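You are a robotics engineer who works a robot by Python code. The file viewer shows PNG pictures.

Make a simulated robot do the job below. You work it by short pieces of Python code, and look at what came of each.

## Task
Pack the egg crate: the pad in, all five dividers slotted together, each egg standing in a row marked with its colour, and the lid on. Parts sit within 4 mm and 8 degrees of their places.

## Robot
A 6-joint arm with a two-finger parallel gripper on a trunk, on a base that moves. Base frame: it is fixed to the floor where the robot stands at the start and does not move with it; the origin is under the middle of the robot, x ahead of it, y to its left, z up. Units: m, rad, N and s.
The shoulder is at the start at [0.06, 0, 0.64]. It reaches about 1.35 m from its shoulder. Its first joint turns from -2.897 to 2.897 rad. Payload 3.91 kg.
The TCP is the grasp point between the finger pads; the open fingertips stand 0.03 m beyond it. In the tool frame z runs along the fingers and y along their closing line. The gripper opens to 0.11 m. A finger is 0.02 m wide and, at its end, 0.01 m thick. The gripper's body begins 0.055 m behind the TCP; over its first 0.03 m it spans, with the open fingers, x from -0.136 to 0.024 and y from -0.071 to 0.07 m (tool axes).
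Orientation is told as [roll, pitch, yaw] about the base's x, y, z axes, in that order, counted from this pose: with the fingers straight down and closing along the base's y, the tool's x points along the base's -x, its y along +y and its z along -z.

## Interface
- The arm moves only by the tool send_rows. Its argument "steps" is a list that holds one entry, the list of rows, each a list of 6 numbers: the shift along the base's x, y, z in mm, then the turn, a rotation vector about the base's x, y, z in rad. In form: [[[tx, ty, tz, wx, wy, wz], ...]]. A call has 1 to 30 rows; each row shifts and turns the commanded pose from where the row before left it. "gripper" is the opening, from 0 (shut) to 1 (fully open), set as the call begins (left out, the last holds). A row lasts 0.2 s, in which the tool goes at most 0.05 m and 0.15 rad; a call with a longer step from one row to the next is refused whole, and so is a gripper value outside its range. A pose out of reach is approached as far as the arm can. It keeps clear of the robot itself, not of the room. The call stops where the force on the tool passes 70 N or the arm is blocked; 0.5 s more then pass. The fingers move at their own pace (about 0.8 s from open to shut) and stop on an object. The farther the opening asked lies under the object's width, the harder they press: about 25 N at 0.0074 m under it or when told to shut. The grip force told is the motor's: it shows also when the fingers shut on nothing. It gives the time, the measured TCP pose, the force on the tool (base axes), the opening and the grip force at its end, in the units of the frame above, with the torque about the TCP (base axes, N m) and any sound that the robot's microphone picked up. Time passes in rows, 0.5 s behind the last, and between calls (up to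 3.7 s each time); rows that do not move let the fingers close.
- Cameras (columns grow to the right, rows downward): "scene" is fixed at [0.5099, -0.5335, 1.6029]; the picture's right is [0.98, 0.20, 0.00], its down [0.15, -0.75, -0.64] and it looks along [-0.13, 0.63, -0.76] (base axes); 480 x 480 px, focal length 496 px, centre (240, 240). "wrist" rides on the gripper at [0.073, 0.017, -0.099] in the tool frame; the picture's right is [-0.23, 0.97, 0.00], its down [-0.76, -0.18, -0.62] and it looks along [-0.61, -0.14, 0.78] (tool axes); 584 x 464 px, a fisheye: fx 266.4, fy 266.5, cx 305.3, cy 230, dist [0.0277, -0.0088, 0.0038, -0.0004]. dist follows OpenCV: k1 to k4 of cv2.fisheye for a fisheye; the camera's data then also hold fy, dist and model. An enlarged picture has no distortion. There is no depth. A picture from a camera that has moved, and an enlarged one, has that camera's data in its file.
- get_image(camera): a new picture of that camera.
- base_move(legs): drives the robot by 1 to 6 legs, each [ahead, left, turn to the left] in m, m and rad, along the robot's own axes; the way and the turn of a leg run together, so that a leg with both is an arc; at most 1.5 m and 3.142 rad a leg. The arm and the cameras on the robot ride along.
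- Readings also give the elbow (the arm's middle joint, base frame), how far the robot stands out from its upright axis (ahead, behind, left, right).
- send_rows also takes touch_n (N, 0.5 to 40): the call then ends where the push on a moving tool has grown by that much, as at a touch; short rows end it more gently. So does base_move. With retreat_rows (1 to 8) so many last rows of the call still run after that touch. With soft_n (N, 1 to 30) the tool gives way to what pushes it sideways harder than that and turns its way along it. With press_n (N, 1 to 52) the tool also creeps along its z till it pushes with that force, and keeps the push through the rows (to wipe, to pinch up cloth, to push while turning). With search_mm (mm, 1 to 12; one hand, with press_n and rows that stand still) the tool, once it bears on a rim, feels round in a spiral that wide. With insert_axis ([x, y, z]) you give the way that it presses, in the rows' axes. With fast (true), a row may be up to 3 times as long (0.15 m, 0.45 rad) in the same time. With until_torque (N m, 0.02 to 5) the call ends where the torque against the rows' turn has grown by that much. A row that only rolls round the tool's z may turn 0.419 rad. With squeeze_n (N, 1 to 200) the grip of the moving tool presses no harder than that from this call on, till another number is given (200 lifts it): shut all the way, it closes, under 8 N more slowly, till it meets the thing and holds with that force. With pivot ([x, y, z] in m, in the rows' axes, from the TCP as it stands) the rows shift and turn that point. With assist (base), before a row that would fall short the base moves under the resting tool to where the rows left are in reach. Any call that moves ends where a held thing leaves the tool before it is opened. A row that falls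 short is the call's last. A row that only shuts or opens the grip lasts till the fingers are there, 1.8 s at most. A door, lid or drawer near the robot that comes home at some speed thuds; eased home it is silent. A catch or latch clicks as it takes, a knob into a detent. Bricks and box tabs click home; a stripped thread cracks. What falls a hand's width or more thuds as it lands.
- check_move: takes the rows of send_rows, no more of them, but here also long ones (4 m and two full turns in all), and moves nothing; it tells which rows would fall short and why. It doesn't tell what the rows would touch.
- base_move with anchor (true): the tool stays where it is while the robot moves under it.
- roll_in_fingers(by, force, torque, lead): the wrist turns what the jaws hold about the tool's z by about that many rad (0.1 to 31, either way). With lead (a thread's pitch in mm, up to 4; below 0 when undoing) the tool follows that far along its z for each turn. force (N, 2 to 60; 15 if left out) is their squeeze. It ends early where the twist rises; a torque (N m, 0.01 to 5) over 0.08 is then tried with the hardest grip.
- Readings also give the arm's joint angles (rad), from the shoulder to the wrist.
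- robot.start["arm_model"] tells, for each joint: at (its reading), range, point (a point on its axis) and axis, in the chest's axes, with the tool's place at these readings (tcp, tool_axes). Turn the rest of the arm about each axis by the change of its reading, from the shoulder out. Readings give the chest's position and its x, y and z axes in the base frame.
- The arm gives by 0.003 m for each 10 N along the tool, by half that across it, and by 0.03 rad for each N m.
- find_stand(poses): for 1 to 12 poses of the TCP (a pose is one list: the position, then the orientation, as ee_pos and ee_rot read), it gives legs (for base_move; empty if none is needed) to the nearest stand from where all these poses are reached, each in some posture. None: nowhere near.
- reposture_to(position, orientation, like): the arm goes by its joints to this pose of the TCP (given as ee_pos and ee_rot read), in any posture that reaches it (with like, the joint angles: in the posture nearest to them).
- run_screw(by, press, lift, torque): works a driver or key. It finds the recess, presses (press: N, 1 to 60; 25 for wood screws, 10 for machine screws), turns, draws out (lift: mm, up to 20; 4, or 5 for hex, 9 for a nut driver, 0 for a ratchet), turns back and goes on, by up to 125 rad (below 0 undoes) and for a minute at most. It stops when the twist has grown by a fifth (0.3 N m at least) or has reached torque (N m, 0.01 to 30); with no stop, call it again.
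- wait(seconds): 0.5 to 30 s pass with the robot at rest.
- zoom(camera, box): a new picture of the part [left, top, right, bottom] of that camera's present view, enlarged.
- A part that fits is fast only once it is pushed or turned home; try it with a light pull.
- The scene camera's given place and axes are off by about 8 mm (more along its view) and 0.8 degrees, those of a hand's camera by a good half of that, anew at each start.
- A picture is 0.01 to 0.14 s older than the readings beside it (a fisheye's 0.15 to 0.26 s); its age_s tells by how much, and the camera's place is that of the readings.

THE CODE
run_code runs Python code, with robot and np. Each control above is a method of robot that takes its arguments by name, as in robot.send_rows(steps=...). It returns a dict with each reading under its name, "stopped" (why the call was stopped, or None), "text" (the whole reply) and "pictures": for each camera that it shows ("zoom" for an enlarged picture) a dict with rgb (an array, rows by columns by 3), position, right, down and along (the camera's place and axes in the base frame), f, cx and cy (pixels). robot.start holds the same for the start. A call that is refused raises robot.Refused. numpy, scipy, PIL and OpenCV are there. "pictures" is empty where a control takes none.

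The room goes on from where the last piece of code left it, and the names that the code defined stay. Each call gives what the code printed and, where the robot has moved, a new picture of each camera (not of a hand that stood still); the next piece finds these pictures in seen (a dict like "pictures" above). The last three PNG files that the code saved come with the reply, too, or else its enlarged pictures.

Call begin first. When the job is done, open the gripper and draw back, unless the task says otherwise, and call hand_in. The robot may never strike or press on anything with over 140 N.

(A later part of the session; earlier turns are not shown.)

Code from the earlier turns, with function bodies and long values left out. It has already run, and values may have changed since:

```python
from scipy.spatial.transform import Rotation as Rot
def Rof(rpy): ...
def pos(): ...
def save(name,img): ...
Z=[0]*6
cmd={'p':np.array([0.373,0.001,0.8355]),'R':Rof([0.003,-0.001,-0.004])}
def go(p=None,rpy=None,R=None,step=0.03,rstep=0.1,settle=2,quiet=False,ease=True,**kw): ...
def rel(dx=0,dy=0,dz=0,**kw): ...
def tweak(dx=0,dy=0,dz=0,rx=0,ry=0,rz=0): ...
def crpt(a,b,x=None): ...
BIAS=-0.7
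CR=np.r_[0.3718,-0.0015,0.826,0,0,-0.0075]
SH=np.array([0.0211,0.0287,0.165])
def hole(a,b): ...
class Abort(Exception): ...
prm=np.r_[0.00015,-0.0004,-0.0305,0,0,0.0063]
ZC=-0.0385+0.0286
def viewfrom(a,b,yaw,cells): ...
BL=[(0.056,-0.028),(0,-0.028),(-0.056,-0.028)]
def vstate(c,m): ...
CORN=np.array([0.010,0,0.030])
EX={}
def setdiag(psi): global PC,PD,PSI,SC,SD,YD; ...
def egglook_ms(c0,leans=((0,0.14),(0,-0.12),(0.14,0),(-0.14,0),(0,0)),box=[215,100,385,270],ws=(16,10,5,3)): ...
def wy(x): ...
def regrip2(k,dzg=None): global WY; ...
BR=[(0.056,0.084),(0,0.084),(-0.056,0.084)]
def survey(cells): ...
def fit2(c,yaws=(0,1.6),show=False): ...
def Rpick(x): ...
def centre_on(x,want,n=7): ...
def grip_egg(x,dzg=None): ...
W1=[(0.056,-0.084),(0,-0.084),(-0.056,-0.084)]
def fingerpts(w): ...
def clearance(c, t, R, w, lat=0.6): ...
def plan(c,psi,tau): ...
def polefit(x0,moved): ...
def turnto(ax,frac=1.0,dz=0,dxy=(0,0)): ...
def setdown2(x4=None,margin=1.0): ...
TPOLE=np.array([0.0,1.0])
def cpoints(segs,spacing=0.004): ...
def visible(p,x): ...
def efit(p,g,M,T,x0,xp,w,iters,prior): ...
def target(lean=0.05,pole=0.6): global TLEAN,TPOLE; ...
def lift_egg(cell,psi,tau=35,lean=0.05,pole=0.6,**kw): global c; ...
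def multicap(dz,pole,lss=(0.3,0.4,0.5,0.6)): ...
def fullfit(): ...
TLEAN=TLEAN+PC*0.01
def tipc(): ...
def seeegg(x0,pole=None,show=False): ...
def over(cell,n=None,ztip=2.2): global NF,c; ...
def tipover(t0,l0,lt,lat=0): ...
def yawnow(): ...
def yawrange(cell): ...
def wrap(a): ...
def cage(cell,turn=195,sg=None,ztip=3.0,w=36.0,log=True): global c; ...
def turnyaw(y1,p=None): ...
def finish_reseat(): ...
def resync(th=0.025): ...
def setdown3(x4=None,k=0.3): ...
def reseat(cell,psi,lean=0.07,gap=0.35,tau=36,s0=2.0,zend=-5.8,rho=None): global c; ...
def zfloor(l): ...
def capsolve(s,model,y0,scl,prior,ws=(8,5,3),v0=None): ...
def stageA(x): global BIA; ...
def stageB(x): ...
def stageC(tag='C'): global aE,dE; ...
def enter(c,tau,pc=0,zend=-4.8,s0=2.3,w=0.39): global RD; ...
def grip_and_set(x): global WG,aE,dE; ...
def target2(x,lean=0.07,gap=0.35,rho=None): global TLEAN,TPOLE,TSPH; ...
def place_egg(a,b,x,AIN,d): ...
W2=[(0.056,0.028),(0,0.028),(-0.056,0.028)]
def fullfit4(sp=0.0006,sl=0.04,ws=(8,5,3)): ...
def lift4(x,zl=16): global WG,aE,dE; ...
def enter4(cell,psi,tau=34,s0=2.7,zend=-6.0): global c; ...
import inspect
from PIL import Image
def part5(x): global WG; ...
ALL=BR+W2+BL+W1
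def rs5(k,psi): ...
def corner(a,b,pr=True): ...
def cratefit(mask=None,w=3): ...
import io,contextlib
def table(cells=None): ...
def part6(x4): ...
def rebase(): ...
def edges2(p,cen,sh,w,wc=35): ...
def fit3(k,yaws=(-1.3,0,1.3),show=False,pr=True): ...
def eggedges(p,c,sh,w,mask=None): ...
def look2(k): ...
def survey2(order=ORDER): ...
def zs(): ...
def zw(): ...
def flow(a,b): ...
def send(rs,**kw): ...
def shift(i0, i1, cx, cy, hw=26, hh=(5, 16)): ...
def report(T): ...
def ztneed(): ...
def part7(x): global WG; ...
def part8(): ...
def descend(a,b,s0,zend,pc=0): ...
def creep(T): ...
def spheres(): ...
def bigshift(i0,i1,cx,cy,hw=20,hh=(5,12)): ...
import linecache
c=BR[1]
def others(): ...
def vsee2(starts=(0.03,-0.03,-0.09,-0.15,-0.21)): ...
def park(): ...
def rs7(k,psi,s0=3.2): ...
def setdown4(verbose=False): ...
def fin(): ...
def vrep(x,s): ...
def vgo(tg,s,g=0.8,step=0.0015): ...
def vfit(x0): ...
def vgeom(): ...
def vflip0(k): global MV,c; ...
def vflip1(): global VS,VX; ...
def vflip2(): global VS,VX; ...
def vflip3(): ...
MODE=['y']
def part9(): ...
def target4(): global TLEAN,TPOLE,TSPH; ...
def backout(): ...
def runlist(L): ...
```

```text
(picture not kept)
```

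```python
runlist([(W2[1],-135,'s')])
if np.linalg.norm(pos()-[0.372,0.10,0.93])<0.01:
    survey2();spheres()
    print('poles',[np.round((EX[k][:2]-hole(*k))*1000-28.5*EX[k][6:],1).tolist() for k in ALL])
```

```text
== (0, 0.028) -135
section [-3.6  4.1] lean [-0.13  0.16]
   corner p,s,z [-3.6 -0.5 32.3] crate [ 0.3698 -0.0023  0.8271 -0.0014]
   A bias p,z [0.18 1.03] (26, 28)
   in [[-0.3, 3.1, 1.1], [-0.6, 2.9, -0.9], [-0.3, 3.6, -5.5, 'S', [-0.6, 0.2, -0.5]]] 0.0428
   B sphere [0.6 1.8] was [-0.69  1.76] lean [-0.071  0.185] was [-0.13   0.159] (25, 30)
   w 0.0377 0.0377 6.2 [-0.17, 0.3, -0.65]
   full: shift p,s,z [ 0.18 -0.13  0.23] lean change p,s [-0.027  0.037] inl 65 68
   full: shift p,s,z [0.01 0.09 0.08] lean change p,s [0.004 0.004] inl 58 69
   zt 6.4 gap 2.0 tries 2 off xy [-0.26  0.21] z 7.6 lean [0.043 0.047]
(0, 0.028) off [-0.   3.3] 3.3 lean [0.025 0.102] deg 6.0 (was 6.2 ) dil 0.4 dz [ 0.4 -0.3] inl 138 143
   sphere [0.5 1.7] pole [-0.  -0.1]
   creep px [0.0, 0.0, 0.0, -0.1, -0.9, -0.2, -0.2, -0.3, 0.0, 0.0, 0.1, -0.0] median 0.0 crate [0. 0.]
 5.7 -> (0.056, 0.084) off [-3.5 -2.2] 4.2 lean [-0.119 -0.095] deg 8.7 (was 8.7 ) dil 0.5 dz [ 0.7 -0.5] inl 122 132
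 9.8 -> (0, 0.084) off [-2.   4.4] 4.9 lean [-0.056  0.186] deg 11.1 (was 11.1 ) dil 0.6 dz [ 0.7 -1. ] inl 129 137
 6.3 -> (-0.056, 0.084) off [-3.5 -2.3] 4.2 lean [-0.121 -0.11 ] deg 9.4 (was 9.7 ) dil 0.6 dz [ 1.  -0.9] inl 130 138
 5.8 -> (0.056, 0.028) off [-1.1  3.4] 3.6 lean [-0.05   0.095] deg 6.2 (was 6.1 ) dil 1.4 dz [-1.1 -1.7] inl 137 144
 6.0 -> (0, 0.028) off [0.  3.4] 3.4 lean [0.025 0.102] deg 6.0 (was 6.3 ) dil 0.6 dz [ 0.2 -0.4] inl 139 142
 8.7 -> (-0.056, 0.028) off [0.6 4.5] 4.6 lean [0.036 0.184] deg 10.8 (was 10.8 ) dil 1.3 dz [-1.  -1.3] inl 140 144
 6.8 -> (0.056, -0.028) off [1.6 4. ] 4.3 lean [0.053 0.113] deg 7.1 (was 7.0 ) dil 1.2 dz [-1.2 -1.9] inl 140 144
 7.5 -> (0, -0.028) off [-2.4  4.6] 5.2 lean [-0.075  0.139] deg 9.0 (was 9.0 ) dil 0.9 dz [-1. -1.] inl 134 139
 6.3 -> (-0.056, -0.028) off [-3.8 -1.7] 4.2 lean [-0.137 -0.056] deg 8.5 (was 9.1 ) dil -0.0 dz [ 0.7 -2.2] inl 128 135
 9.0 -> (0.056, -0.084) off [0.7 5. ] 5.0 lean [0.007 0.193] deg 11.1 (was 10.7 ) dil 1.0 dz [-1.7 -2.3] inl 142 142
10.2 -> (0, -0.084) off [-2.9  4.4] 5.2 lean [-0.106  0.146] deg 10.3 (was 10.4 ) dil 0.3 dz [0.3 0. ] inl 133 138
10.3 -> (-0.056, -0.084) off [-4.  -1.9] 4.4 lean [-0.178 -0.106] deg 11.9 (was 12.1 ) dil 0.8 dz [-1.2 -1. ] inl 134 139
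spheres [[-1.3, -2.0], [-0.5, 1.9], [-1.3, -1.5], [0.2, 1.6], [0.5, 1.7], [1.0, 2.3], [1.6, 2.0], [-1.1, 2.5], [-1.9, -1.5], [1.0, 2.1], [-1.5, 2.2], [-1.8, -1.2]]
less 2.0 along lean [[0.3, -0.8], [0.1, -0.0], [0.2, -0.1], [1.1, -0.2], [0.0, -0.2], [0.6, 0.3], [0.8, 0.2], [-0.1, 0.8], [-0.0, -0.7], [0.9, 0.1], [-0.3, 0.6], [-0.1, -0.1]] mean [ 0.29 -0.01]
poles [[0.8, -0.3], [0.5, -1.5], [0.9, 0.5], [1.1, -0.1], [0.0, -0.1], [0.3, -1.1], [0.7, -0.0], [0.3, 0.0], [0.6, -0.5], [0.8, -1.3], [0.5, -0.4], [1.4, 0.7]]
at 5379 s; pictures: scene, wrist, m.png
```

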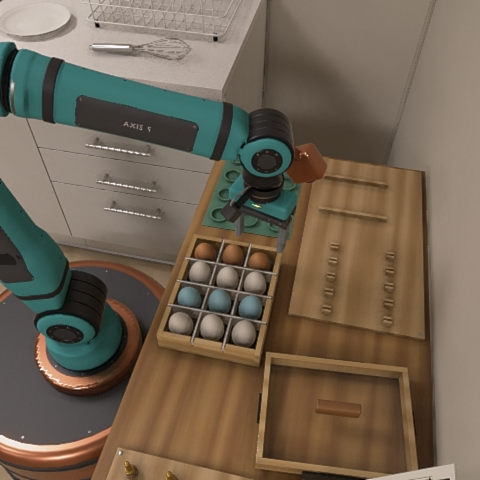

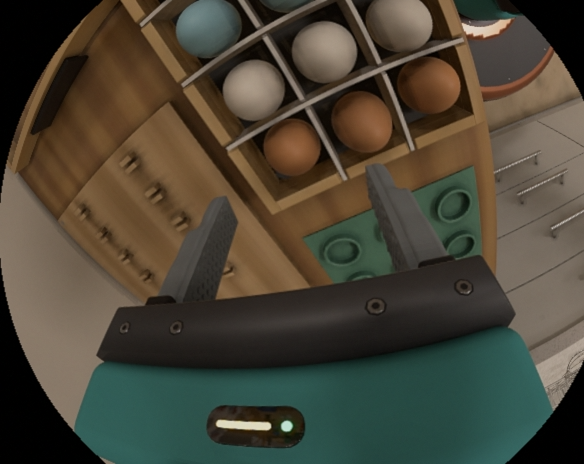

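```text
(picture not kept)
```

```python
prm[0]+=0.0003
def vplan(k,back=3.5,pr=True):
    global c,MV
    c=k;x=EX[c];MV=m=-x[6:]/np.linalg.norm(x[6:]);n=np.array([-m[1],m[0]]);h=np.array(hole(*c));pm,pn,up_,ct=vgeom()
    yaw=np.arctan2(-m[1],-m[0]);R=Rof([0,0,yaw]);tip=np.r_[h+((ct-back)*m+pn*n)/1000,0.0026];t=tip-R@[0,BIAS/1000*0.6,0.03]
    need,gap,who=clearance(c,t,R,20.5,0)
    p=crpt(*tip[:2])+[0,0,0.033];dv=Rot.from_matrix(Rof([0,0,0])@cmd['R'].T).as_rotvec()
    rows=[list(map(float,np.r_[(p+[0,0,0.05]-cmd['p'])*1000,dv])),[0,0,0,0,0,float(yaw/2)],[0,0,0,0,0,float(yaw/2)],[0,0,-50,0,0,0],[float(m[0]*12),float(m[1]*12),0,0,0,0]]
    txt=robot.check_move(steps=[rows])['text'][:90]
    if pr: print(k,'yaw',round(yaw,2),'pole',round(pm,1),round(pn,1),'contact',round(ct,1),'gap',round(gap,1),who,txt)
    return gap
for k_ in ALL: vplan(k_)
```

```text
(0.056, 0.084) yaw -2.47 pole 0.2 -0.6 contact -27.1 gap 1.6 (0, 0.084) every row is in reach
(0, 0.084) yaw 1.86 pole 1.5 -0.2 contact -27.6 gap 18.8 (-0.056, 0.084) every row is in reach
(-0.056, 0.084) yaw -2.4 pole 0.8 -0.0 contact -27.0 gap 0.9 (-0.056, 0.028) every row is in reach
(0.056, 0.028) yaw 2.06 pole 0.4 0.6 contact -25.1 gap 0.2 (0.056, 0.084) every row is in reach
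(0, 0.028) yaw 1.33 pole 0.2 -0.2 contact -25.3 gap 1.7 (0, 0.084) every row is in reach
(-0.056, 0.028) yaw 1.38 pole 1.0 0.2 contact -27.8 gap 0.1 (-0.056, 0.084) every row is in reach
(0.056, -0.028) yaw 1.13 pole -0.1 0.3 contact -26.4 gap 0.5 (0.056, 0.028) every row is in reach
(0, -0.028) yaw 2.06 pole -0.0 -0.0 contact -27.6 gap 0.5 (0, 0.028) every row is in reach
(-0.056, -0.028) yaw -2.76 pole 0.1 -0.5 contact -27.1 gap 13.6 (-0.056, -0.084) every row is in reach
(0.056, -0.084) yaw 1.53 pole 1.3 0.6 contact -27.7 gap 2.7 (0.056, -0.028) every row is in reach
(0, -0.084) yaw 2.2 pole 0.4 -0.1 contact -28.1 gap 0.3 (0, -0.028) every row is in reach
(-0.056, -0.084) yaw -2.6 pole 1.3 0.1 contact -28.3 gap 34.5 (-0.056, -0.028) every row is in reach
at 5379 s; pictures: scene, wrist
```

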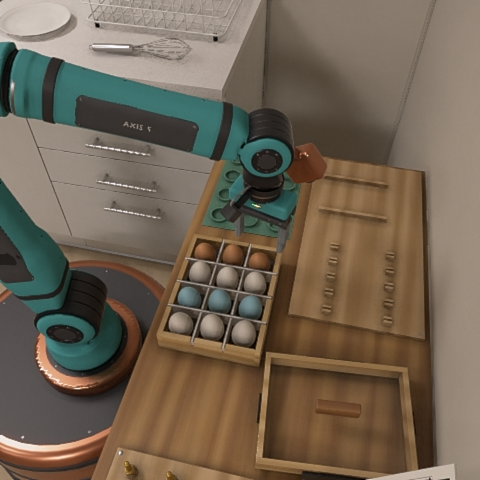

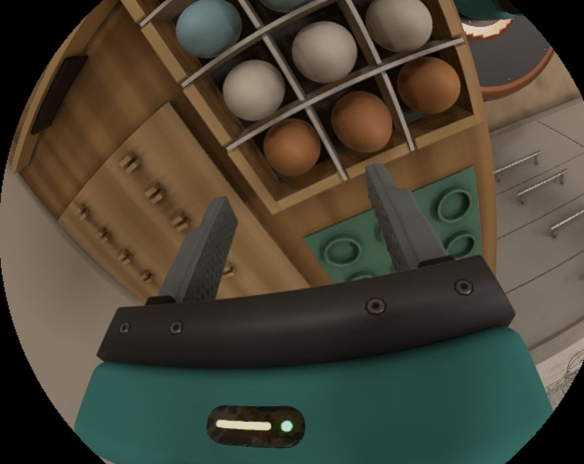

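```python
print(BIAS,CORN)
UU=np.linspace(-1,1,161);PROF=np.c_[21.1*np.sqrt(1-UU**2)*(1-0.165*UU),28.7*UU]
def eggdist(P,x):
    # signed distance (mm) of points P (mm, crate frame) to an egg
    ax=np.r_[x[6:],np.sqrt(1-x[6:]@x[6:])];d=P-x[:3]*1000;hh=d@ax;rho=np.linalg.norm(d-hh[:,None]*ax,axis=1)
    dd=np.hypot(rho[:,None]-PROF[:,0],hh[:,None]-PROF[:,1]).min(1)
    inside=(np.abs(hh)<28.7)&(rho<np.interp(hh,PROF[:,1],PROF[:,0]));return np.where(inside,-dd,dd)
def vpts(k,m,al,lat,z,w):
    n=np.array([-m[1],m[0]]);R=Rof([0,0,np.arctan2(-m[1],-m[0])]);tip=np.r_[np.array(hole(*k))+(al*m+lat*n)/1000,z/1000]
    P=(fingerpts(w)@R.T+tip-R@[0,BIAS/1000*0.6,0.03])*1000;return P[P[:,2]<26]
def vcontact(k,x,m,lat,z,w):
    al=-34.0
    for i in range(5): al+=eggdist(vpts(k,m,al,lat,z,w),x).min()*1.15
    return al
# calibration on the flip already done
m_=np.array([0.55,0.83]);h_=np.array(hole(*W1[0]))
for ln,pm_,z_,obs in ((-0.155,0.8,3.4,-27.8),(-0.058,0.8,2.9,-24.8),(-0.042,0.8,2.9,-24.4),(-0.205,1.85,3.5,-27.6),(-0.125,2.05,3.9,-24.0),(-0.062,2.4,4.0,-21.8)):
    x_=np.r_[h_+m_*(pm_+28.5*ln)/1000,ZC,SH,m_*ln];print(obs,round(vcontact(W1[0],x_,m_,0,z_,20.5),1))
for k_ in ALL:
    x_=EX[k_];m_=-x_[6:]/np.linalg.norm(x_[6:]);n_=np.array([-m_[1],m_[0]]);pn=((x_[:2]-hole(*k_))*1000-28.5*x_[6:])@n_;out=[]
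    for z_,w_ in ((3,20.5),(7,15),(10,14),(12,12)):
        ct=vcontact(k_,x_,m_,pn,z_,w_);P=vpts(k_,m_,ct,pn,z_,w_)
        out.append((z_,round(ct,1),round(min(eggdist(P,EX[j]).min() for j in ALL if j!=k_),1)))
    print(k_,[(a,float(b),float(d)) for a,b,d in out])
```

```text
-0.7 [0.01 0.   0.03]
-27.8 -28.7
-24.8 -25.6
-24.4 -25.1
-27.6 -29.3
-24.0 -26.2
-21.8 -23.6
(0.056, 0.084) [(3, -29.4, 1.8), (7, -29.1, 6.2), (10, -27.4, 8.2), (12, -26.5, 10.0)]
(0, 0.084) [(3, -29.6, 18.7), (7, -29.4, 22.6), (10, -27.9, 24.1), (12, -27.0, 25.8)]
(-0.056, 0.084) [(3, -29.3, 1.0), (7, -29.2, 5.0), (10, -27.5, 6.8), (12, -26.5, 8.6)]
(0.056, 0.028) [(3, -27.5, -6.2), (7, -27.5, -4.0), (10, -25.6, -0.8), (12, -24.4, 1.5)]
(0, 0.028) [(3, -27.8, 2.7), (7, -27.4, 5.0), (10, -25.8, 8.0), (12, -24.8, 9.9)]
(-0.056, 0.028) [(3, -29.9, -5.9), (7, -29.7, -3.8), (10, -28.1, -1.0), (12, -27.2, 0.8)]
(0.056, -0.028) [(3, -28.8, -1.8), (7, -28.5, 1.6), (10, -26.7, 4.7), (12, -25.7, 7.0)]
(0, -0.028) [(3, -29.8, -2.7), (7, -29.5, 0.9), (10, -27.9, 3.9), (12, -26.9, 6.2)]
(-0.056, -0.028) [(3, -29.1, 13.7), (7, -28.8, 17.7), (10, -27.0, 19.3), (12, -26.1, 21.0)]
(0.056, -0.084) [(3, -29.5, 4.1), (7, -29.4, 5.2), (10, -27.8, 8.0), (12, -26.8, 9.7)]
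(0, -0.084) [(3, -30.3, -0.9), (7, -30.1, 3.1), (10, -28.3, 6.0), (12, -27.4, 8.2)]
(-0.056, -0.084) [(3, -30.1, 33.1), (7, -30.0, 35.4), (10, -28.5, 35.3), (12, -27.5, 35.8)]
at 5379 s; pictures: none, as the robot has not moved
```

```python
def vflip(k,z0=9.0,w=14.5,m=None,R_=2.1):
    global c,MV,VX,VS
    c=k;x=EX[c].copy();m=MV=-x[6:]/np.linalg.norm(x[6:]) if m is None else np.array(m)/np.linalg.norm(m)
    n=np.array([-m[1],m[0]]);h=np.array(hole(*c));pole=(x[:2]-h)*1000-28.5*x[6:];pm,pn=pole@m,pole@n+(x[6:]@n)*(38.6+z0)
    ct=vcontact(k,x,m,pn,z0,w)+1.1;kk=1/(35.5+z0);rise=0.22
    gap=min(eggdist(vpts(k,m,ct-3,pn,z0,w),EX[j]).min() for j in ALL if j!=k)
    yaw=np.arctan2(-m[1],-m[0]);print('==',k,'m',np.round(m,2),'pole',round(pm,1),round(pn,1),'contact',round(ct,1),'gap',round(gap,1))
    if abs(yaw)>2.82 or gap<0.8: raise Abort('no room')
    tg=crpt(*(h+((ct-3)*m+pn*n)/1000))
    go([cmd['p'][0],cmd['p'][1],0.92],[0,0,0],step=0.012,rstep=0.13,settle=0,quiet=True)
    go([tg[0],tg[1],0.91],[0,0,yaw+CR[5]],gripper=w/110,step=0.02,rstep=0.12,settle=3,quiet=True)
    if resync(): raise Abort('pose')
    rebase();go([tg[0],tg[1],0.889],step=0.008,settle=3,quiet=True)
    s=vstate(c,m);s=vgo([ct-3,pn,23],s,0.85,0.004);s=vgo([ct-3,pn,max(15,z0+5)],s,0.8,0.003)
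    if z0<6: s=vgo([ct-3,pn,z0+3],s,0.85,0.003)
    s=vgo([ct-2.3,pn,z0+0.3],s);x=vfit(x);vrep(x,s)
    for i in range(9):
        lm,ln=x[6:]@m,x[6:]@n
        if lm>-0.075: break
        al=min(s[0]+2.6,max(s[0],ct)+(-0.05-lm)/kk);zz=z0+max(0,al-ct)*rise
        lat=pn if al<ct+1.5 else s[1]-np.clip(ln*35,-1,1);s1=vgo([al,lat,zz],s,0.85,0.0012)
        xp=x.copy();dl=max(0,s1[0]-max(ct,s[0]))*kk;xp[6:]+=m*dl;xp[:2]+=m*dl*0.0285;s=s1
        x=vfit(xp);vrep(x,s)
    for i in range(6):
        lm,ln=x[6:]@m,x[6:]@n;pl=(x[:2]-h)*1000-28.5*x[6:];want=0.0
        if abs(ln-want)<0.012 or lm>-0.015: break
        v=Rot.from_euler('z',CR[5]).apply(np.r_[-n*np.clip((ln-want)*44*0.45,-0.7,0.7)-m*0.1,0]);tweak(*v)
        s=vstate(c,m);x=vfit(x);vrep(x,s)
    for i in range(3):
        lm=x[6:]@m;pm=((x[:2]-h)*1000-28.5*x[6:])@m
        if lm>0.012 and (i or lm>0.03): break
        d=max(0,-lm)/kk+np.clip((R_-pm)/18/kk*0.7,1.2,2.2);v=Rot.from_euler('z',CR[5]).apply(np.r_[m*d,rise*d])
        send([list(v/2)+[0,0,0]]*2+[Z]*4);s=vstate(c,m)
        xp=x.copy();dl=(R_-pm)/18-lm;xp[6:]+=m*dl;xp[:2]+=m*dl*0.0285
        x=vfit(xp);print('   pushed',round(d,1));vrep(x,s)
    VX,VS=x,s;save('m',vfit.im)
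    if x[6:]@m<0.012: raise Abort('not over')
    vflip3()
def vflip3():
    w=Rot.from_euler('z',CR[5]).apply(np.r_[-MV,0])
    rel(*(w*1.8+[0,0,1.5]),step=0.001,ease=False,quiet=True,settle=0);rel(*(w*0.5+[0,0,24]),step=0.004,quiet=True,settle=0)
    go([cmd['p'][0],cmd['p'][1],0.92],step=0.012,quiet=True,settle=0)
    go([crpt(*c)[0],crpt(*c)[1],0.92],[0,0,0],step=0.012,rstep=0.13,quiet=True,settle=2);rebase()
    EX[c]=VX.copy();look2(c);x=EX[c];print('   sphere',np.round((x[:2]-hole(*c))*1000-10.5*x[6:],1),'pole',np.round((x[:2]-hole(*c))*1000-28.5*x[6:],1));park()
vflip(BR[0])
```

```text
== (0.056, 0.084) m [0.78 0.62] pole 0.2 -0.6 contact -27.0 gap 7.4
   V [-29.2  -0.3  12.6] sphere [-1.7 -0.5] lean [-0.18  -0.042] pole [1.5 0.3] (70, 72) [-0.2  0.1 -0.3]
   V [-27.2  -0.4   8.6] sphere [-1.7 -0.4] lean [-0.159 -0.038] pole [1.1 0.3] (65, 72) [-0.2  0.  -0.1]
   V [-25.3  -0.6   9. ] sphere [-1.  -0.2] lean [-0.12  -0.031] pole [1.1 0.4] (65, 71) [-0.  -0.1  0.5]
   V [-23.1   0.3   9.9] sphere [-0.2  0.2] lean [-0.075 -0.013] pole [1.2 0.4] (68, 71) [0.  0.1 0.2]
   V [-23.1   0.3   9.9] sphere [-0.2  0.2] lean [-0.078 -0.014] pole [1.2 0.4] (69, 71) [ 0.5 -0.   0.5]
   V [-22.9   1.2   9.1] sphere [0.3 0.7] lean [-0.052  0.004] pole [1.2 0.6] (67, 71) [-0.1  0.   0.4]
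   pushed 3.8
   V [-19.2   1.6  10.4] sphere [1.9 1.2] lean [0.036 0.032] pole [1.2 0.6] (67, 72) [0.2 0.1 0.1]
(0.056, 0.084) off [-0.3  3.2] 3.3 lean [-0.011  0.081] deg 4.7 (was 4.7 ) dil 0.5 dz [ 0.7 -0.6] inl 139 142
   sphere [0.5 1.6] pole [0.7 0.1]
   creep px [-0.0, 0.0, 0.0, 0.0, -0.3, 0.0, 0.0, -0.0, 0.0, 0.1, 0.1, -0.1] median 0.0 crate [0. 0.]
at 5423 s; pictures: scene, wrist, m.png
```

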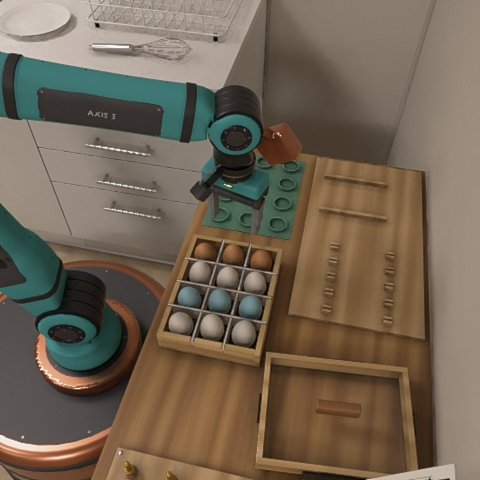

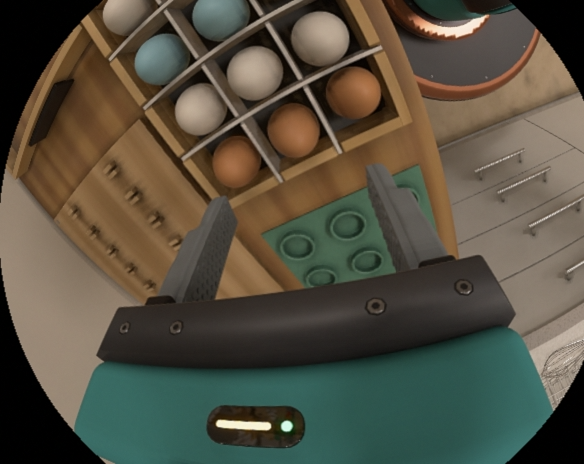

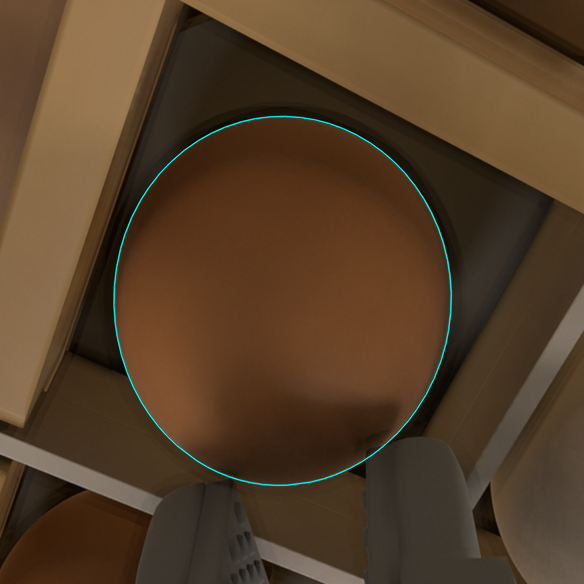

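```python
vflip(BR[2])
vflip(W1[0],z0=7,w=16)
vflip(W1[1])
```

```text
== (-0.056, 0.084) m [0.74 0.67] pole 0.8 -0.0 contact -26.6 gap 6.1
   V [-29.2   0.5   8.1] sphere [-2.4 -0.5] lean [-0.164 -0.031] pole [0.6 0. ] (72, 72) [-0.2  0.1 -0.3]
   V [-28.1  -0.4   8.4] sphere [-2.4 -0.5] lean [-0.168 -0.029] pole [0.7 0. ] (71, 72) [-0.1 -0.  -0. ]
   V [-25.3   0.2  10. ] sphere [-1.9 -0.3] lean [-0.147 -0.015] pole [0.7 0. ] (69, 72) [0.1 0.  0.1]
   V [-23.6   0.2  10.4] sphere [-1.4 -0.1] lean [-0.115 -0.007] pole [0.7 0. ] (70, 72) [-0.1 -0.   0.1]
   V [-21.3   0.6  10.1] sphere [-0.2  0.2] lean [-0.059  0.003] pole [0.9 0.1] (69, 72) [-0.2 -0.3  0.2]
   pushed 4.7
   V [-16.    0.6  11.3] sphere [1.9 0.6] lean [0.052 0.016] pole [1.  0.3] (67, 68) [ 0.  -0.   0.1]
(-0.056, 0.084) off [0.4 3.3] 3.3 lean [0.013 0.078] deg 4.6 (was 4.7 ) dil 0.4 dz [ 1.7 -1. ] inl 134 144
   sphere [0.9 2.1] pole [0.7 0.7]
   creep px [0.1, -0.0, -7.0, 0.0, 0.0, -0.1, 0.0, -0.1, -0.0, 0.1, 0.1, -0.0] median 0.0 crate [0. 0.]
== (0.056, -0.084) m [-0.04 -1.  ] pole 1.3 0.6 contact -28.0 gap 4.0
   V [-30.9   0.7   8.6] sphere [-2.1 -1. ] lean [-0.173  0.033] pole [ 1.  -1.6] (57, 72) [-0.1  0.1  0. ]
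   V [-29.1  -0.3   7.8] sphere [-2.1 -0.9] lean [-0.195  0.037] pole [ 1.4 -1.6] (72, 72) [ 0.2 -0.  -0.4]
   V [-26.3  -0.9   6.9] sphere [-2.2 -0.9] lean [-0.203  0.036] pole [ 1.5 -1.6] (71, 72) [0.1 0.4 0.1]
   V [-24.3  -2.    7.8] sphere [-2.4 -1.8] lean [-0.209 -0.004] pole [ 1.4 -1.7] (68, 71) [-0.2  0.1 -0.1]
   V [-24.3  -1.4  11.3] sphere [-3.9 -0.7] lean [-0.171 -0.013] pole [-0.8 -0.5] (57, 71) [ 0.2  0.3 -0.2]
   touch [-0.4, -1.2, -0.2]
   V [-20.4  -1.5  11. ] sphere [-0.1 -0.7] lean [-0.123 -0.026] pole [ 2.1 -0.3] (64, 70) [0 0 0]
   touch [0.3, -0.1, -0.7]
   V [-20.3  -1.5   8.3] sphere [-0.2 -1.6] lean [-0.081 -0.001] pole [ 1.2 -1.6] (65, 70) [0 0 0]
   V [-19.5  -0.4  12.1] sphere [-0.3 -0.4] lean [-0.134 -0.002] pole [ 2.1 -0.3] (60, 69) [-0.2 -0.1  0. ]
   touch [0.0, -0.7, -0.1]
   V [-18.8  -1.3   8.6] sphere [ 3.2 -0.7] lean [-0.132 -0.015] pole [ 5.6 -0.4] (28, 39) [0 0 0]
   V [-16.8   0.4   9.3] sphere [ 2.2 -0.9] lean [0.032 0.023] pole [ 1.7 -1.3] (60, 61) [ 0.  -0.1 -0.4]
(0.056, -0.084) off [ 0.  -2.1] 2.1 lean [-0.004 -0.042] deg 2.4 (was 2.5 ) dil 0.4 dz [-0.8 -0.8] inl 141 142
   sphere [ 0.1 -2.5] pole [ 0.1 -1.8]
   creep px [0.3, 0.1, 0.1, 0.1, 0.1, -0.0, 0.1, 0.1, 0.1, -2.4, 0.2, 0.0] median 0.1 crate [0.  0.1]
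== (0, -0.084) m [ 0.59 -0.81] pole 0.4 -0.1 contact -27.8 gap 4.1
   V [-30.7   0.3  10.8] sphere [-3.  -0.3] lean [-0.196  0.017] pole [ 0.5 -0.6] (72, 72) [-0.1 -0.3  0. ]
   V [-29.6   2.3   8.9] sphere [-4.8  1.5] lean [-0.183  0.028] pole [-1.5  1. ] (69, 71) [-0.2 -0.1 -0. ]
   V [-26.   -1.6   9. ] sphere [-1.9 -0.7] lean [-0.138 -0.013] pole [ 0.6 -0.5] (70, 70) [-0.2  0.1  0. ]
   V [-24.6  -1.6  10.1] sphere [-1.6 -0.8] lean [-0.124 -0.015] pole [ 0.6 -0.6] (69, 71) [-0.6  0.2 -0.1]
   V [-21.9  -1.6  10. ] sphere [ 2.  -2.5] lean [ 0.069 -0.087] pole [ 0.8 -0.9] (57, 60) [-0.1 -0.4 -0. ]
(0, -0.084) off [-0.9 -3.7] 3.8 lean [-0.042 -0.172] deg 10.1 (was 10.1 ) dil 0.6 dz [-0.6 -0.5] inl 139 143
   sphere [-0.5 -2.5] pole [0.3 0.6]
   creep px [0.0, 0.0, 0.0, 0.0, 0.0, 0.1, -0.0, -0.0, 0.0, 0.1, -0.8, -0.1] median 0.0 crate [0. 0.]
at 5547 s; pictures: scene, wrist, m.png
```

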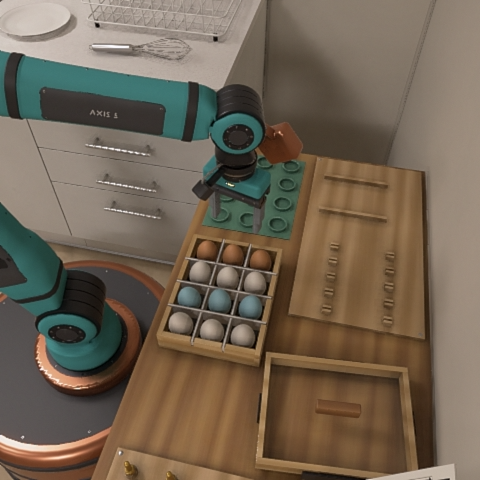

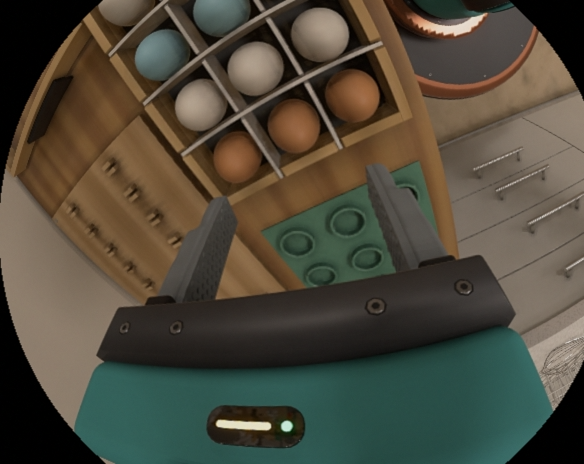

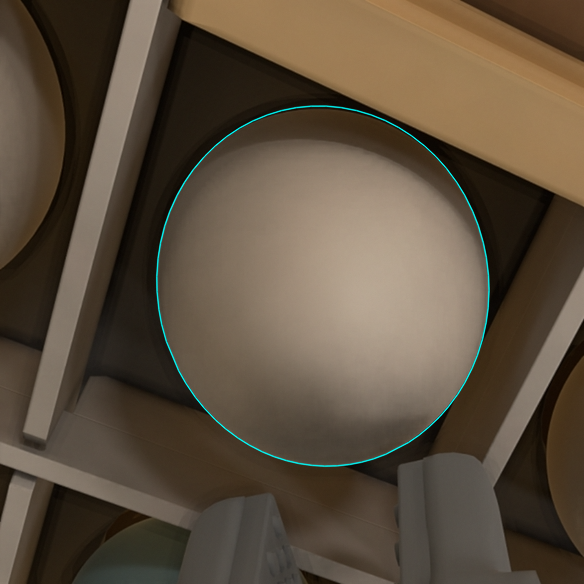

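```python
CR[:2]=[0.3704,-0.0032]
_src=inspect.getsource(cratefit).replace("r[1]-3*np.linalg.norm(r[0][:3]-CR[:3])*1000","r[1]-3*np.linalg.norm(r[0][:3]-CR[:3])*1000-25*max(0,abs(r[0][2]-CR[2])*1000-1.3)-25*max(0,np.linalg.norm(r[0][:2]-CR[:2])*1000-2.0)")
exec(_src)
def look3(k,pr=True):
    for y in (1.3,-1.3,0): viewfrom(*k,y,[k])
    with contextlib.redirect_stdout(io.StringIO()): EX[k]=fit2(k,(-1.3,0,1.3))
    EX[k]=fit3(k,(-1.3,0,1.3),show=True);x=EX[k]
    print('   sphere',np.round((x[:2]-hole(*k))*1000-10.5*x[6:],1),'pole',np.round((x[:2]-hole(*k))*1000-28.5*x[6:],1))
look3(W1[1])
for ys in [(0,),(1.3,),(-1.3,)]: fit3(W1[1],ys)
```

```text
(0, -0.084) off [-1.  -3.8] 3.9 lean [-0.031 -0.173] deg 10.1 (was 10.2 ) dil 0.2 dz [-0.1 -0.6 -0. ] inl 211 216
   sphere [-0.7 -2.6] pole [-0.1  0.5]
(0, -0.084) off [-1.1 -3.8] 4.0 lean [-0.04  -0.178] deg 10.4 (was 10.1 ) dil 0.1 dz [-0.3] inl 67 70
(0, -0.084) off [-0.8 -3.3] 3.4 lean [-0.06  -0.148] deg 9.1 (was 10.1 ) dil 1.1 dz [-1.2] inl 71 72
(0, -0.084) off [-0.9 -3.7] 3.8 lean [-0.026 -0.172] deg 9.9 (was 10.1 ) dil -0.3 dz [0.6] inl 72 72
at 5561 s; pictures: scene, wrist, m.png
```

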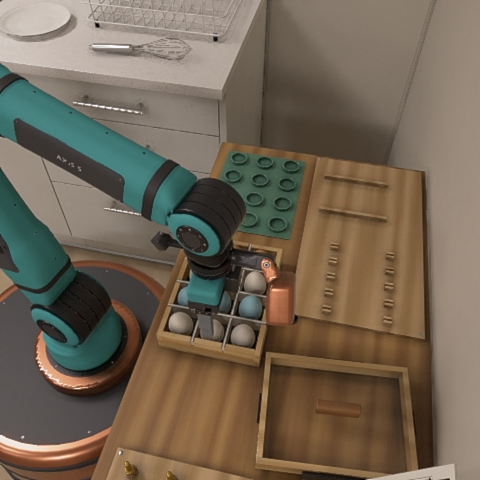

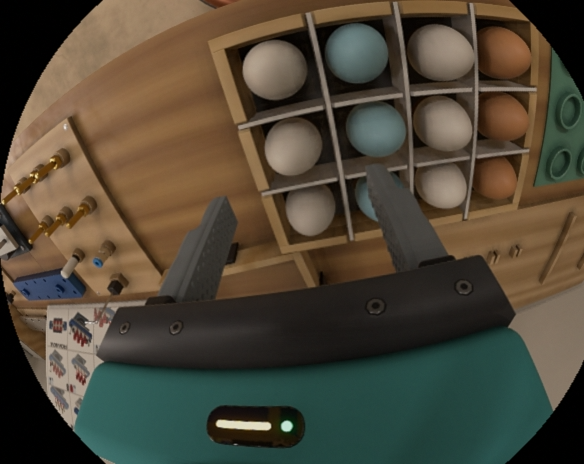

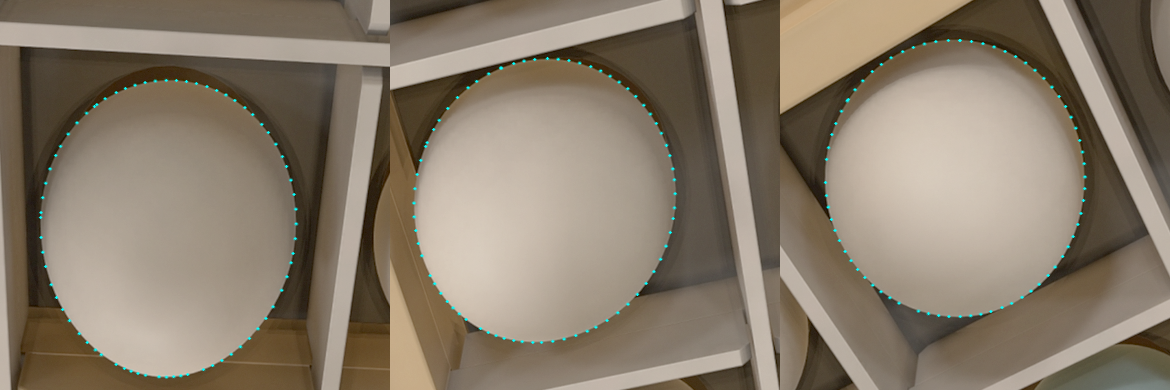

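```python
def target4():
    global TLEAN,TPOLE,TSPH
    if MODE[0]=='direct': TLEAN=0.056*SC;TSPH=1.7*SC
    elif MODE[0]=='set': TLEAN=AIM[0].copy();TSPH=AIM[1].copy()
    else: TLEAN=0.068*SC;TSPH=1.2*SC
    TPOLE=TSPH-18*TLEAN
AIM=[np.array([-0.012,-0.056]),np.array([-0.4,-2.25])]
runlist([(W1[1],45,'set')])
```

```text
== (0, -0.084) 45
section [-2.1  3.7] lean [-0.1   0.14]
   corner p,s,z [ 0.6  3.6 32.6] crate [ 0.3705 -0.0042  0.8255 -0.0039]
   A bias p,z [0.11 0.86] (27, 31)
   in [[-0.7, 3.0, 0.6], [0.7, 3.8, -2.9], [0.6, 3.2, -6.1, 'S', [-0.4, 1.1, -0.4]]] 0.04
   B sphere [-0.09  1.95] was [-1.36  2.29] lean [-0.026  0.185] was [-0.1    0.144] (13, 29)
   w 0.0377 0.0377 6.5 [-0.03, -0.53, -0.16]
   full: shift p,s,z [ 0.19  0.89 -0.21] lean change p,s [-0.061  0.006] inl 63 71
   full: shift p,s,z [ 0.03 -0.01 -0.05] lean change p,s [-0.    -0.005] inl 61 70
   zt 4.3 gap 5.7 tries 11 off xy [0.06 0.28] z 4.3 lean [-0.016 -0.053]
(0, -0.084) off [-0.6 -2.6] 2.7 lean [-0.033 -0.076] deg 4.8 (was 4.6 ) dil 0.8 dz [-0.6 -0.6] inl 138 142
   sphere [-0.2 -2.4] pole [ 0.4 -1. ]
   creep px [0.0, 0.0, 0.0, 0.0, 0.0, 0.1, -0.0, -0.1, -0.1, 0.1, 0.1, -0.1] median 0.0 crate [0. 0.]
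at 5615 s; pictures: scene, wrist, m.png
```

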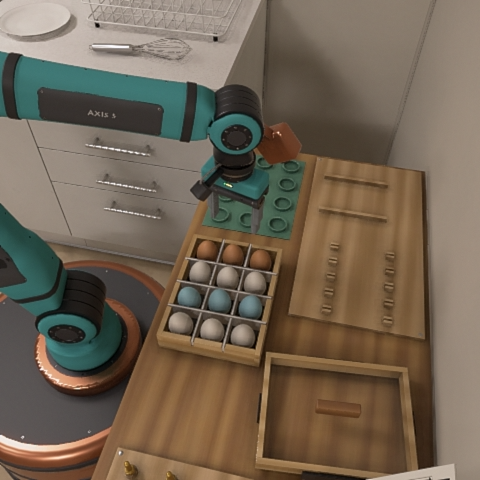

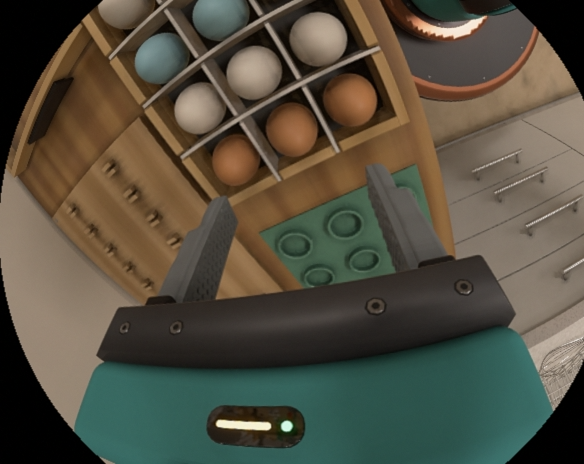

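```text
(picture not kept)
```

```python
AIM=[np.array([0.058,0.008]),np.array([1.8,0.1])]
look2(BL[0])
runlist([(BL[0],-135,'set')])
```

```text
(0.056, -0.028) off [1.5 3.9] 4.2 lean [0.069 0.133] deg 8.6 (was 8.5 ) dil 1.0 dz [-1.3 -1.4] inl 143 144
== (0.056, -0.028) -135
section [-2.3  4.1] lean [-0.05  0.14]
   corner p,s,z [-0.9 -2.9 31.4] crate [ 0.3695 -0.0026  0.8267 -0.002 ]
   A bias p,z [0.15 0.3 ] (27, 31)
   in [[-0.4, 3.3, 1.1], [-1.7, 2.8, -2.8], [-1.2, 3.1, -4.1], [0.9, 3.4, -5.4, 'S', [-0.5, -1.1, -0.8]]] 0.0393
   B sphere [1.35 1.48] was [-0.46  1.95] lean [0.051 0.129] was [-0.046  0.143] (26, 31)
   w 0.0366 0.0366 6.5 [-0.01, 0.13, -0.76]
   full: shift p,s,z [ 0.07 -0.49 -0.01] lean change p,s [-0.01   0.032] inl 62 71
   full: shift p,s,z [0.   0.07 0.06] lean change p,s [-0.002  0.   ] inl 61 71
   zt 2.5 gap 10.0 tries 6 off xy [-0.11 -0.17] z 2.1 lean [0.055 0.008]
(0.056, -0.028) off [0.8 3.8] 3.9 lean [-0.003  0.119] deg 6.8 (was 6.8 ) dil 1.2 dz [-1.3 -1.5] inl 144 144
   sphere [1.  1.8] pole [ 1.1 -0.3]
   creep px [0.0, 0.0, 0.0, -0.0, -0.0, 0.0, 0.4, -0.1, -0.1, 0.0, 0.1, -0.3] median 0.0 crate [0. 0.]
at 5676 s; pictures: scene, wrist, m.png
```

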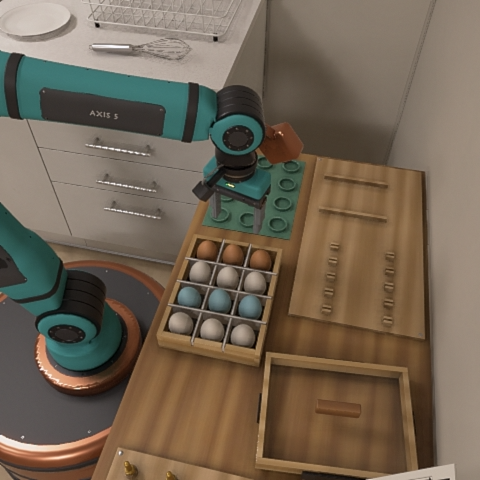

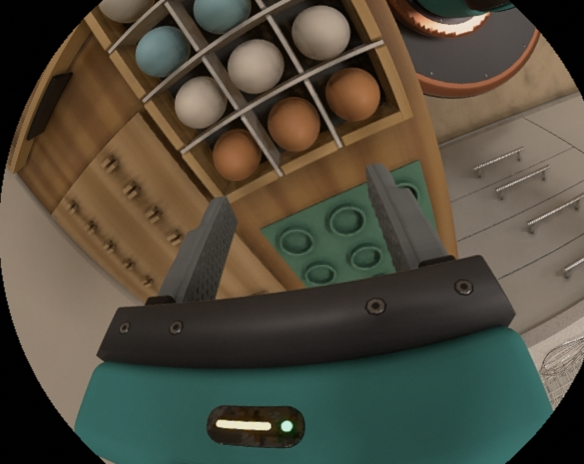

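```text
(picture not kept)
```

```python
_s=inspect.getsource(vflip)
_s=_s.replace("if lm>-0.075: break","if lm>-0.08: break").replace("al=min(s[0]+2.6,max(s[0],ct)+(-0.05-lm)/kk)","al=min(s[0]+(2.4 if lm<-0.14 or s[0]<ct-1 else 1.5),max(s[0],ct)+(-0.055-lm)/kk)").replace("for i in range(9):","for i in range(12):")
_s=_s.replace("send([list(v/2)+[0,0,0]]*2+[Z]*4)","send([list(v/3)+[0,0,0]]*3+[Z]*4)").replace("s1=vgo([al,lat,zz],s,0.85,0.0012)","s1=vgo([al,lat,zz],s,0.8,0.0008)").replace("lat=pn if al<ct+1.5 else s[1]-np.clip(ln*35,-1,1)","lat=pn if al<ct+1.5 else s[1]-np.clip(ln*25,-0.7,0.7)")
linecache.cache['vf2']=(len(_s),None,_s.splitlines(True),'vf2');exec(compile(_s,'vf2','exec'))
vflip(BL[0],m=(0.22,-0.97))
look2(BL[1]);vflip(BL[1],z0=10.5,w=14)
```

```text
== (0.056, -0.028) m [ 0.22 -0.98] pole 0.6 2.1 contact -25.3 gap 4.8
   V [-26.4   2.7  11.4] sphere [-1.   0.8] lean [-0.106  0.035] pole [0.9 0.2] (72, 72) [-0.1 -0.2 -0.2]
   V [-25.8   3.1   8.5] sphere [-0.8  1. ] lean [-0.093  0.041] pole [0.9 0.2] (70, 72) [-0.1  0.2 -0.1]
   V [-24.4   1.3   8.5] sphere [-0.6  0.8] lean [-0.076  0.029] pole [0.8 0.3] (68, 71) [-0.5 -0.4  0. ]
   V [-25.2   1.2   8.5] sphere [-0.8  0.7] lean [-0.091  0.029] pole [0.8 0.2] (67, 71) [-0.2  0.2 -0.5]
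   V [-25.2   1.2   8.5] sphere [-0.8  0.8] lean [-0.094  0.027] pole [0.8 0.3] (69, 72) [ 0.3 -0.2  0.2]
   V [-25.1  -0.    9.4] sphere [-0.8  0.6] lean [-0.091  0.02 ] pole [0.8 0.2] (72, 72) [ 0.  -0.3  0.6]
   V [-23.9  -0.1   9.5] sphere [-0.5  0.4] lean [-0.073  0.002] pole [0.8 0.3] (70, 72) [-0.1  0.3 -0. ]
   pushed 5.4
   V [-19.    0.4  10.7] sphere [ 0.8 -5.6] lean [0.186 0.402] pole [ -2.5 -12.8] (27, 45) [ 0.1 -0.  -0.1]
(0.056, -0.028) off [-4.5 -2.3] 5.1 lean [-0.197 -0.12 ] deg 13.2 (was 12.9 ) dil 0.2 dz [-0.4 -0.1] inl 116 130
   sphere [-2.2 -1.8] pole [1.3 0.3]
   creep px [0.0, 0.0, 0.0, 0.0, 0.0, 0.1, -0.2, 0.0, 0.0, 0.1, 0.1, -0.3] median 0.0 crate [0. 0.]
(0, -0.028) off [-2.7  4.7] 5.4 lean [-0.084  0.169] deg 10.8 (was 10.9 ) dil 0.1 dz [ 0.3 -0.1] inl 133 139
== (0, -0.028) m [ 0.45 -0.9 ] pole 0.6 -0.4 contact -26.8 gap 2.9
   V [-29.1  -0.1  12.2] sphere [-2.2 -0.7] lean [-0.189  0.011] pole [ 1.3 -0.9] (72, 72) [ 0.1 -0.   0.2]
   V [-27.7  -0.6  10.1] sphere [-2.2 -0.7] lean [-0.188  0.013] pole [ 1.2 -0.9] (70, 72) [ 0.2 -0.  -0.3]
   V [-26.4  -1.1  11.3] sphere [-2.2 -0.7] lean [-0.19   0.013] pole [ 1.2 -0.9] (68, 72) [-0.2 -0.1 -0.6]
   V [-24.   -1.   11.4] sphere [-1.4 -0.9] lean [-0.151  0.002] pole [ 1.3 -1. ] (68, 72) [-0.2 -0.   0.3]
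   V [-20.8  -0.1  11.3] sphere [ 0.  -0.6] lean [-0.07   0.021] pole [ 1.3 -1. ] (67, 71) [-0.4 -0.  -0. ]
   V [-21.9  -1.   12.4] sphere [-1. -1.] lean [-0.123 -0.003] pole [ 1.2 -0.9] (69, 70) [ 0.1 -0.1  0. ]
   pushed 7.2
   V [-14.7  -1.1  13.4] sphere [ 3.4 -0.6] lean [0.072 0.022] pole [ 2.1 -1. ] (54, 58) [ 0.3  0.1 -0.3]
(0, -0.028) off [ 1.4 -2.9] 3.2 lean [ 0.053 -0.094] deg 6.2 (was 6.4 ) dil 0.7 dz [-0.4 -0.3] inl 139 144
   sphere [ 1.1 -2.5] pole [ 0.1 -0.8]
   creep px [0.0, -0.0, 0.0, 0.0, 0.0, 0.1, -0.0, -0.1, 0.0, 0.1, 0.1, -0.2] median 0.0 crate [0. 0.]
at 5763 s; pictures: scene, wrist, m.png
```

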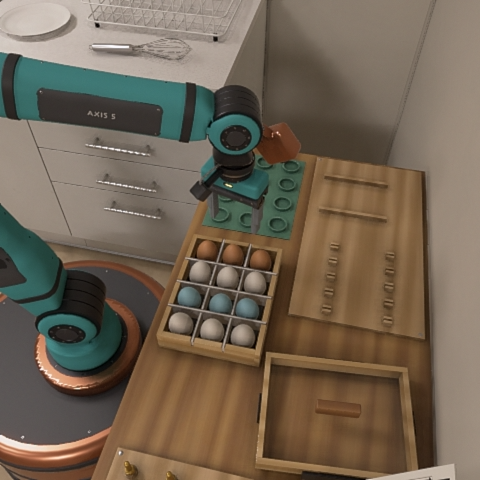

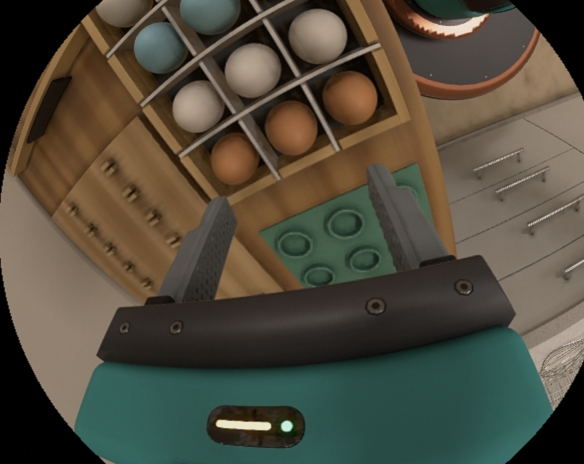

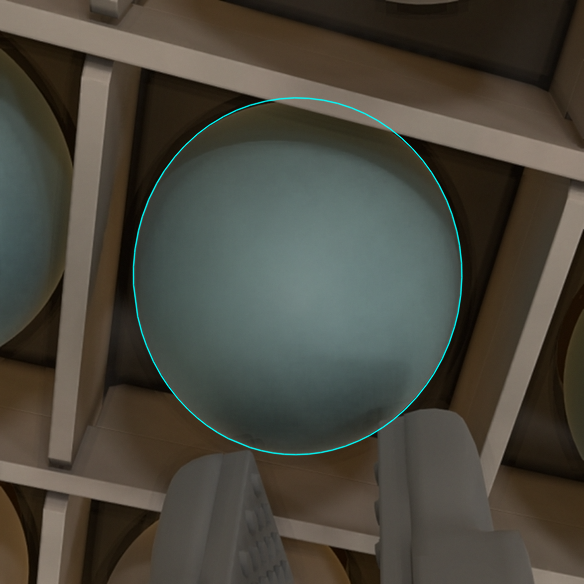

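```python
_s=_s.replace("send([list(v/3)+[0,0,0]]*3+[Z]*4)","send(([list(v/2)+[0,0,0]]*2 if d<5.6 else [list(v/3)+[0,0,0]]*3)+[Z]*4)")
linecache.cache['vf3']=(len(_s),None,_s.splitlines(True),'vf3');exec(compile(_s,'vf3','exec'))
look3(BL[0]);vflip(BL[0],z0=10.5,w=14,R_=2.3)
look3(BL[2]);vflip(BL[2],z0=4,w=20,R_=2.3)
```

```text
(0.056, -0.028) off [-4.6 -2.3] 5.1 lean [-0.192 -0.13 ] deg 13.3 (was 13.2 ) dil -0.2 dz [-0.2 -0.1  0.5] inl 184 205
   sphere [-2.3 -1.7] pole [1.1 0.6]
== (0.056, -0.028) m [0.83 0.56] pole 1.3 -0.1 contact -28.0 gap -1.8
Traceback (most recent call last):
  File "code285", line 3, in <module>
    look3(BL[0]);vflip(BL[0],z0=10.5,w=14,R_=2.3)
                 ~~~~~^^^^^^^^^^^^^^^^^^^^^^^^^^^
Abort: no room
at 5776 s; pictures: scene, wrist, m.png
```

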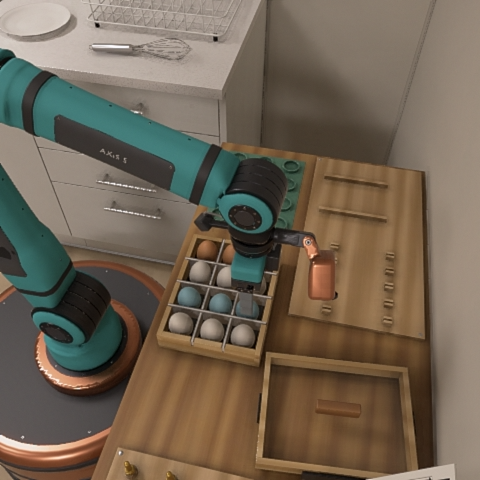

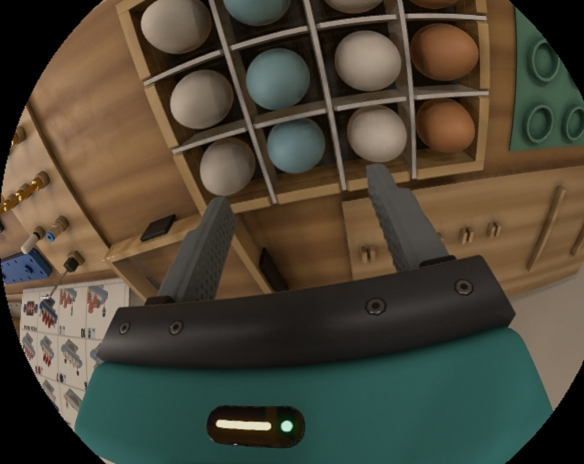

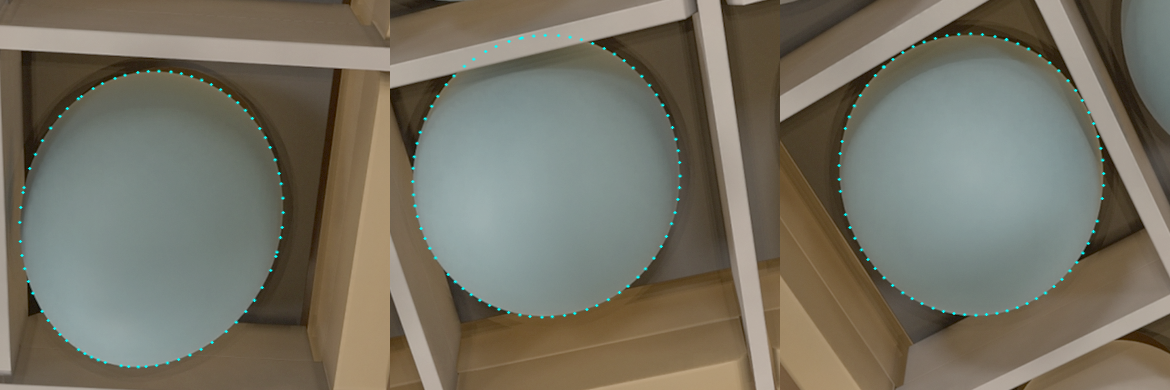

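```python
def vgap(k,z0,w,m=None):
    x=EX[k];m=-x[6:]/np.linalg.norm(x[6:]) if m is None else np.array(m)/np.linalg.norm(m);n=np.array([-m[1],m[0]])
    pn=((x[:2]-hole(*k))*1000-28.5*x[6:])@n+(x[6:]@n)*(38.6+z0);ct=vcontact(k,x,m,pn,z0,w)+1.1
    return round(float(ct),1),round(float(min(eggdist(vpts(k,m,ct-3,pn,z0,w),EX[j]).min() for j in ALL if j!=k)),1)
for m_ in (None,(0.75,0.66),(0.68,0.73)):
    print(m_,[(z_,w_,vgap(BL[0],z_,w_,m_)) for z_,w_ in ((10.5,14),(10.5,10),(12,11),(13,10))])
for k_ in (BL[2],W1[2],W2[2],BR[1],W2[0],W2[1]): print(k_,[(z_,w_,vgap(k_,z_,w_)) for z_,w_ in ((4,20),(9,14.5),(12,11))])
```

```text
None [(10.5, 14, (-28.0, -1.8)), (10.5, 10, (-29.0, -0.8)), (12, 11, (-27.7, 0.2)), (13, 10, (-27.1, 1.4))]
(0.75, 0.66) [(10.5, 14, (-27.8, 0.5)), (10.5, 10, (-29.2, 2.0)), (12, 11, (-27.5, 2.6)), (13, 10, (-27.1, 3.6))]
(0.68, 0.73) [(10.5, 14, (-28.1, 3.0)), (10.5, 10, (-29.0, 4.7)), (12, 11, (-27.7, 5.0)), (13, 10, (-26.9, 5.9))]
(-0.056, -0.028) [(4, 20, (-27.7, 14.2)), (9, 14.5, (-26.6, 18.7)), (12, 11, (-25.3, 21.5))]
(-0.056, -0.084) [(4, 20, (-29.0, 35.0)), (9, 14.5, (-27.7, 36.6)), (12, 11, (-26.7, 37.7))]
(-0.056, 0.028) [(4, 20, (-28.4, -0.1)), (9, 14.5, (-27.3, 3.4)), (12, 11, (-26.3, 5.8))]
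(0, 0.084) [(4, 20, (-28.3, 13.8)), (9, 14.5, (-27.4, 18.0)), (12, 11, (-26.1, 20.7))]
(0.056, 0.028) [(4, 20, (-26.2, -2.4)), (9, 14.5, (-24.9, 2.4)), (12, 11, (-23.5, 5.9))]
(0, 0.028) [(4, 20, (-26.5, 1.7)), (9, 14.5, (-25.0, 5.6)), (12, 11, (-23.8, 8.3))]
at 5776 s; pictures: none, as the robot has not moved
```

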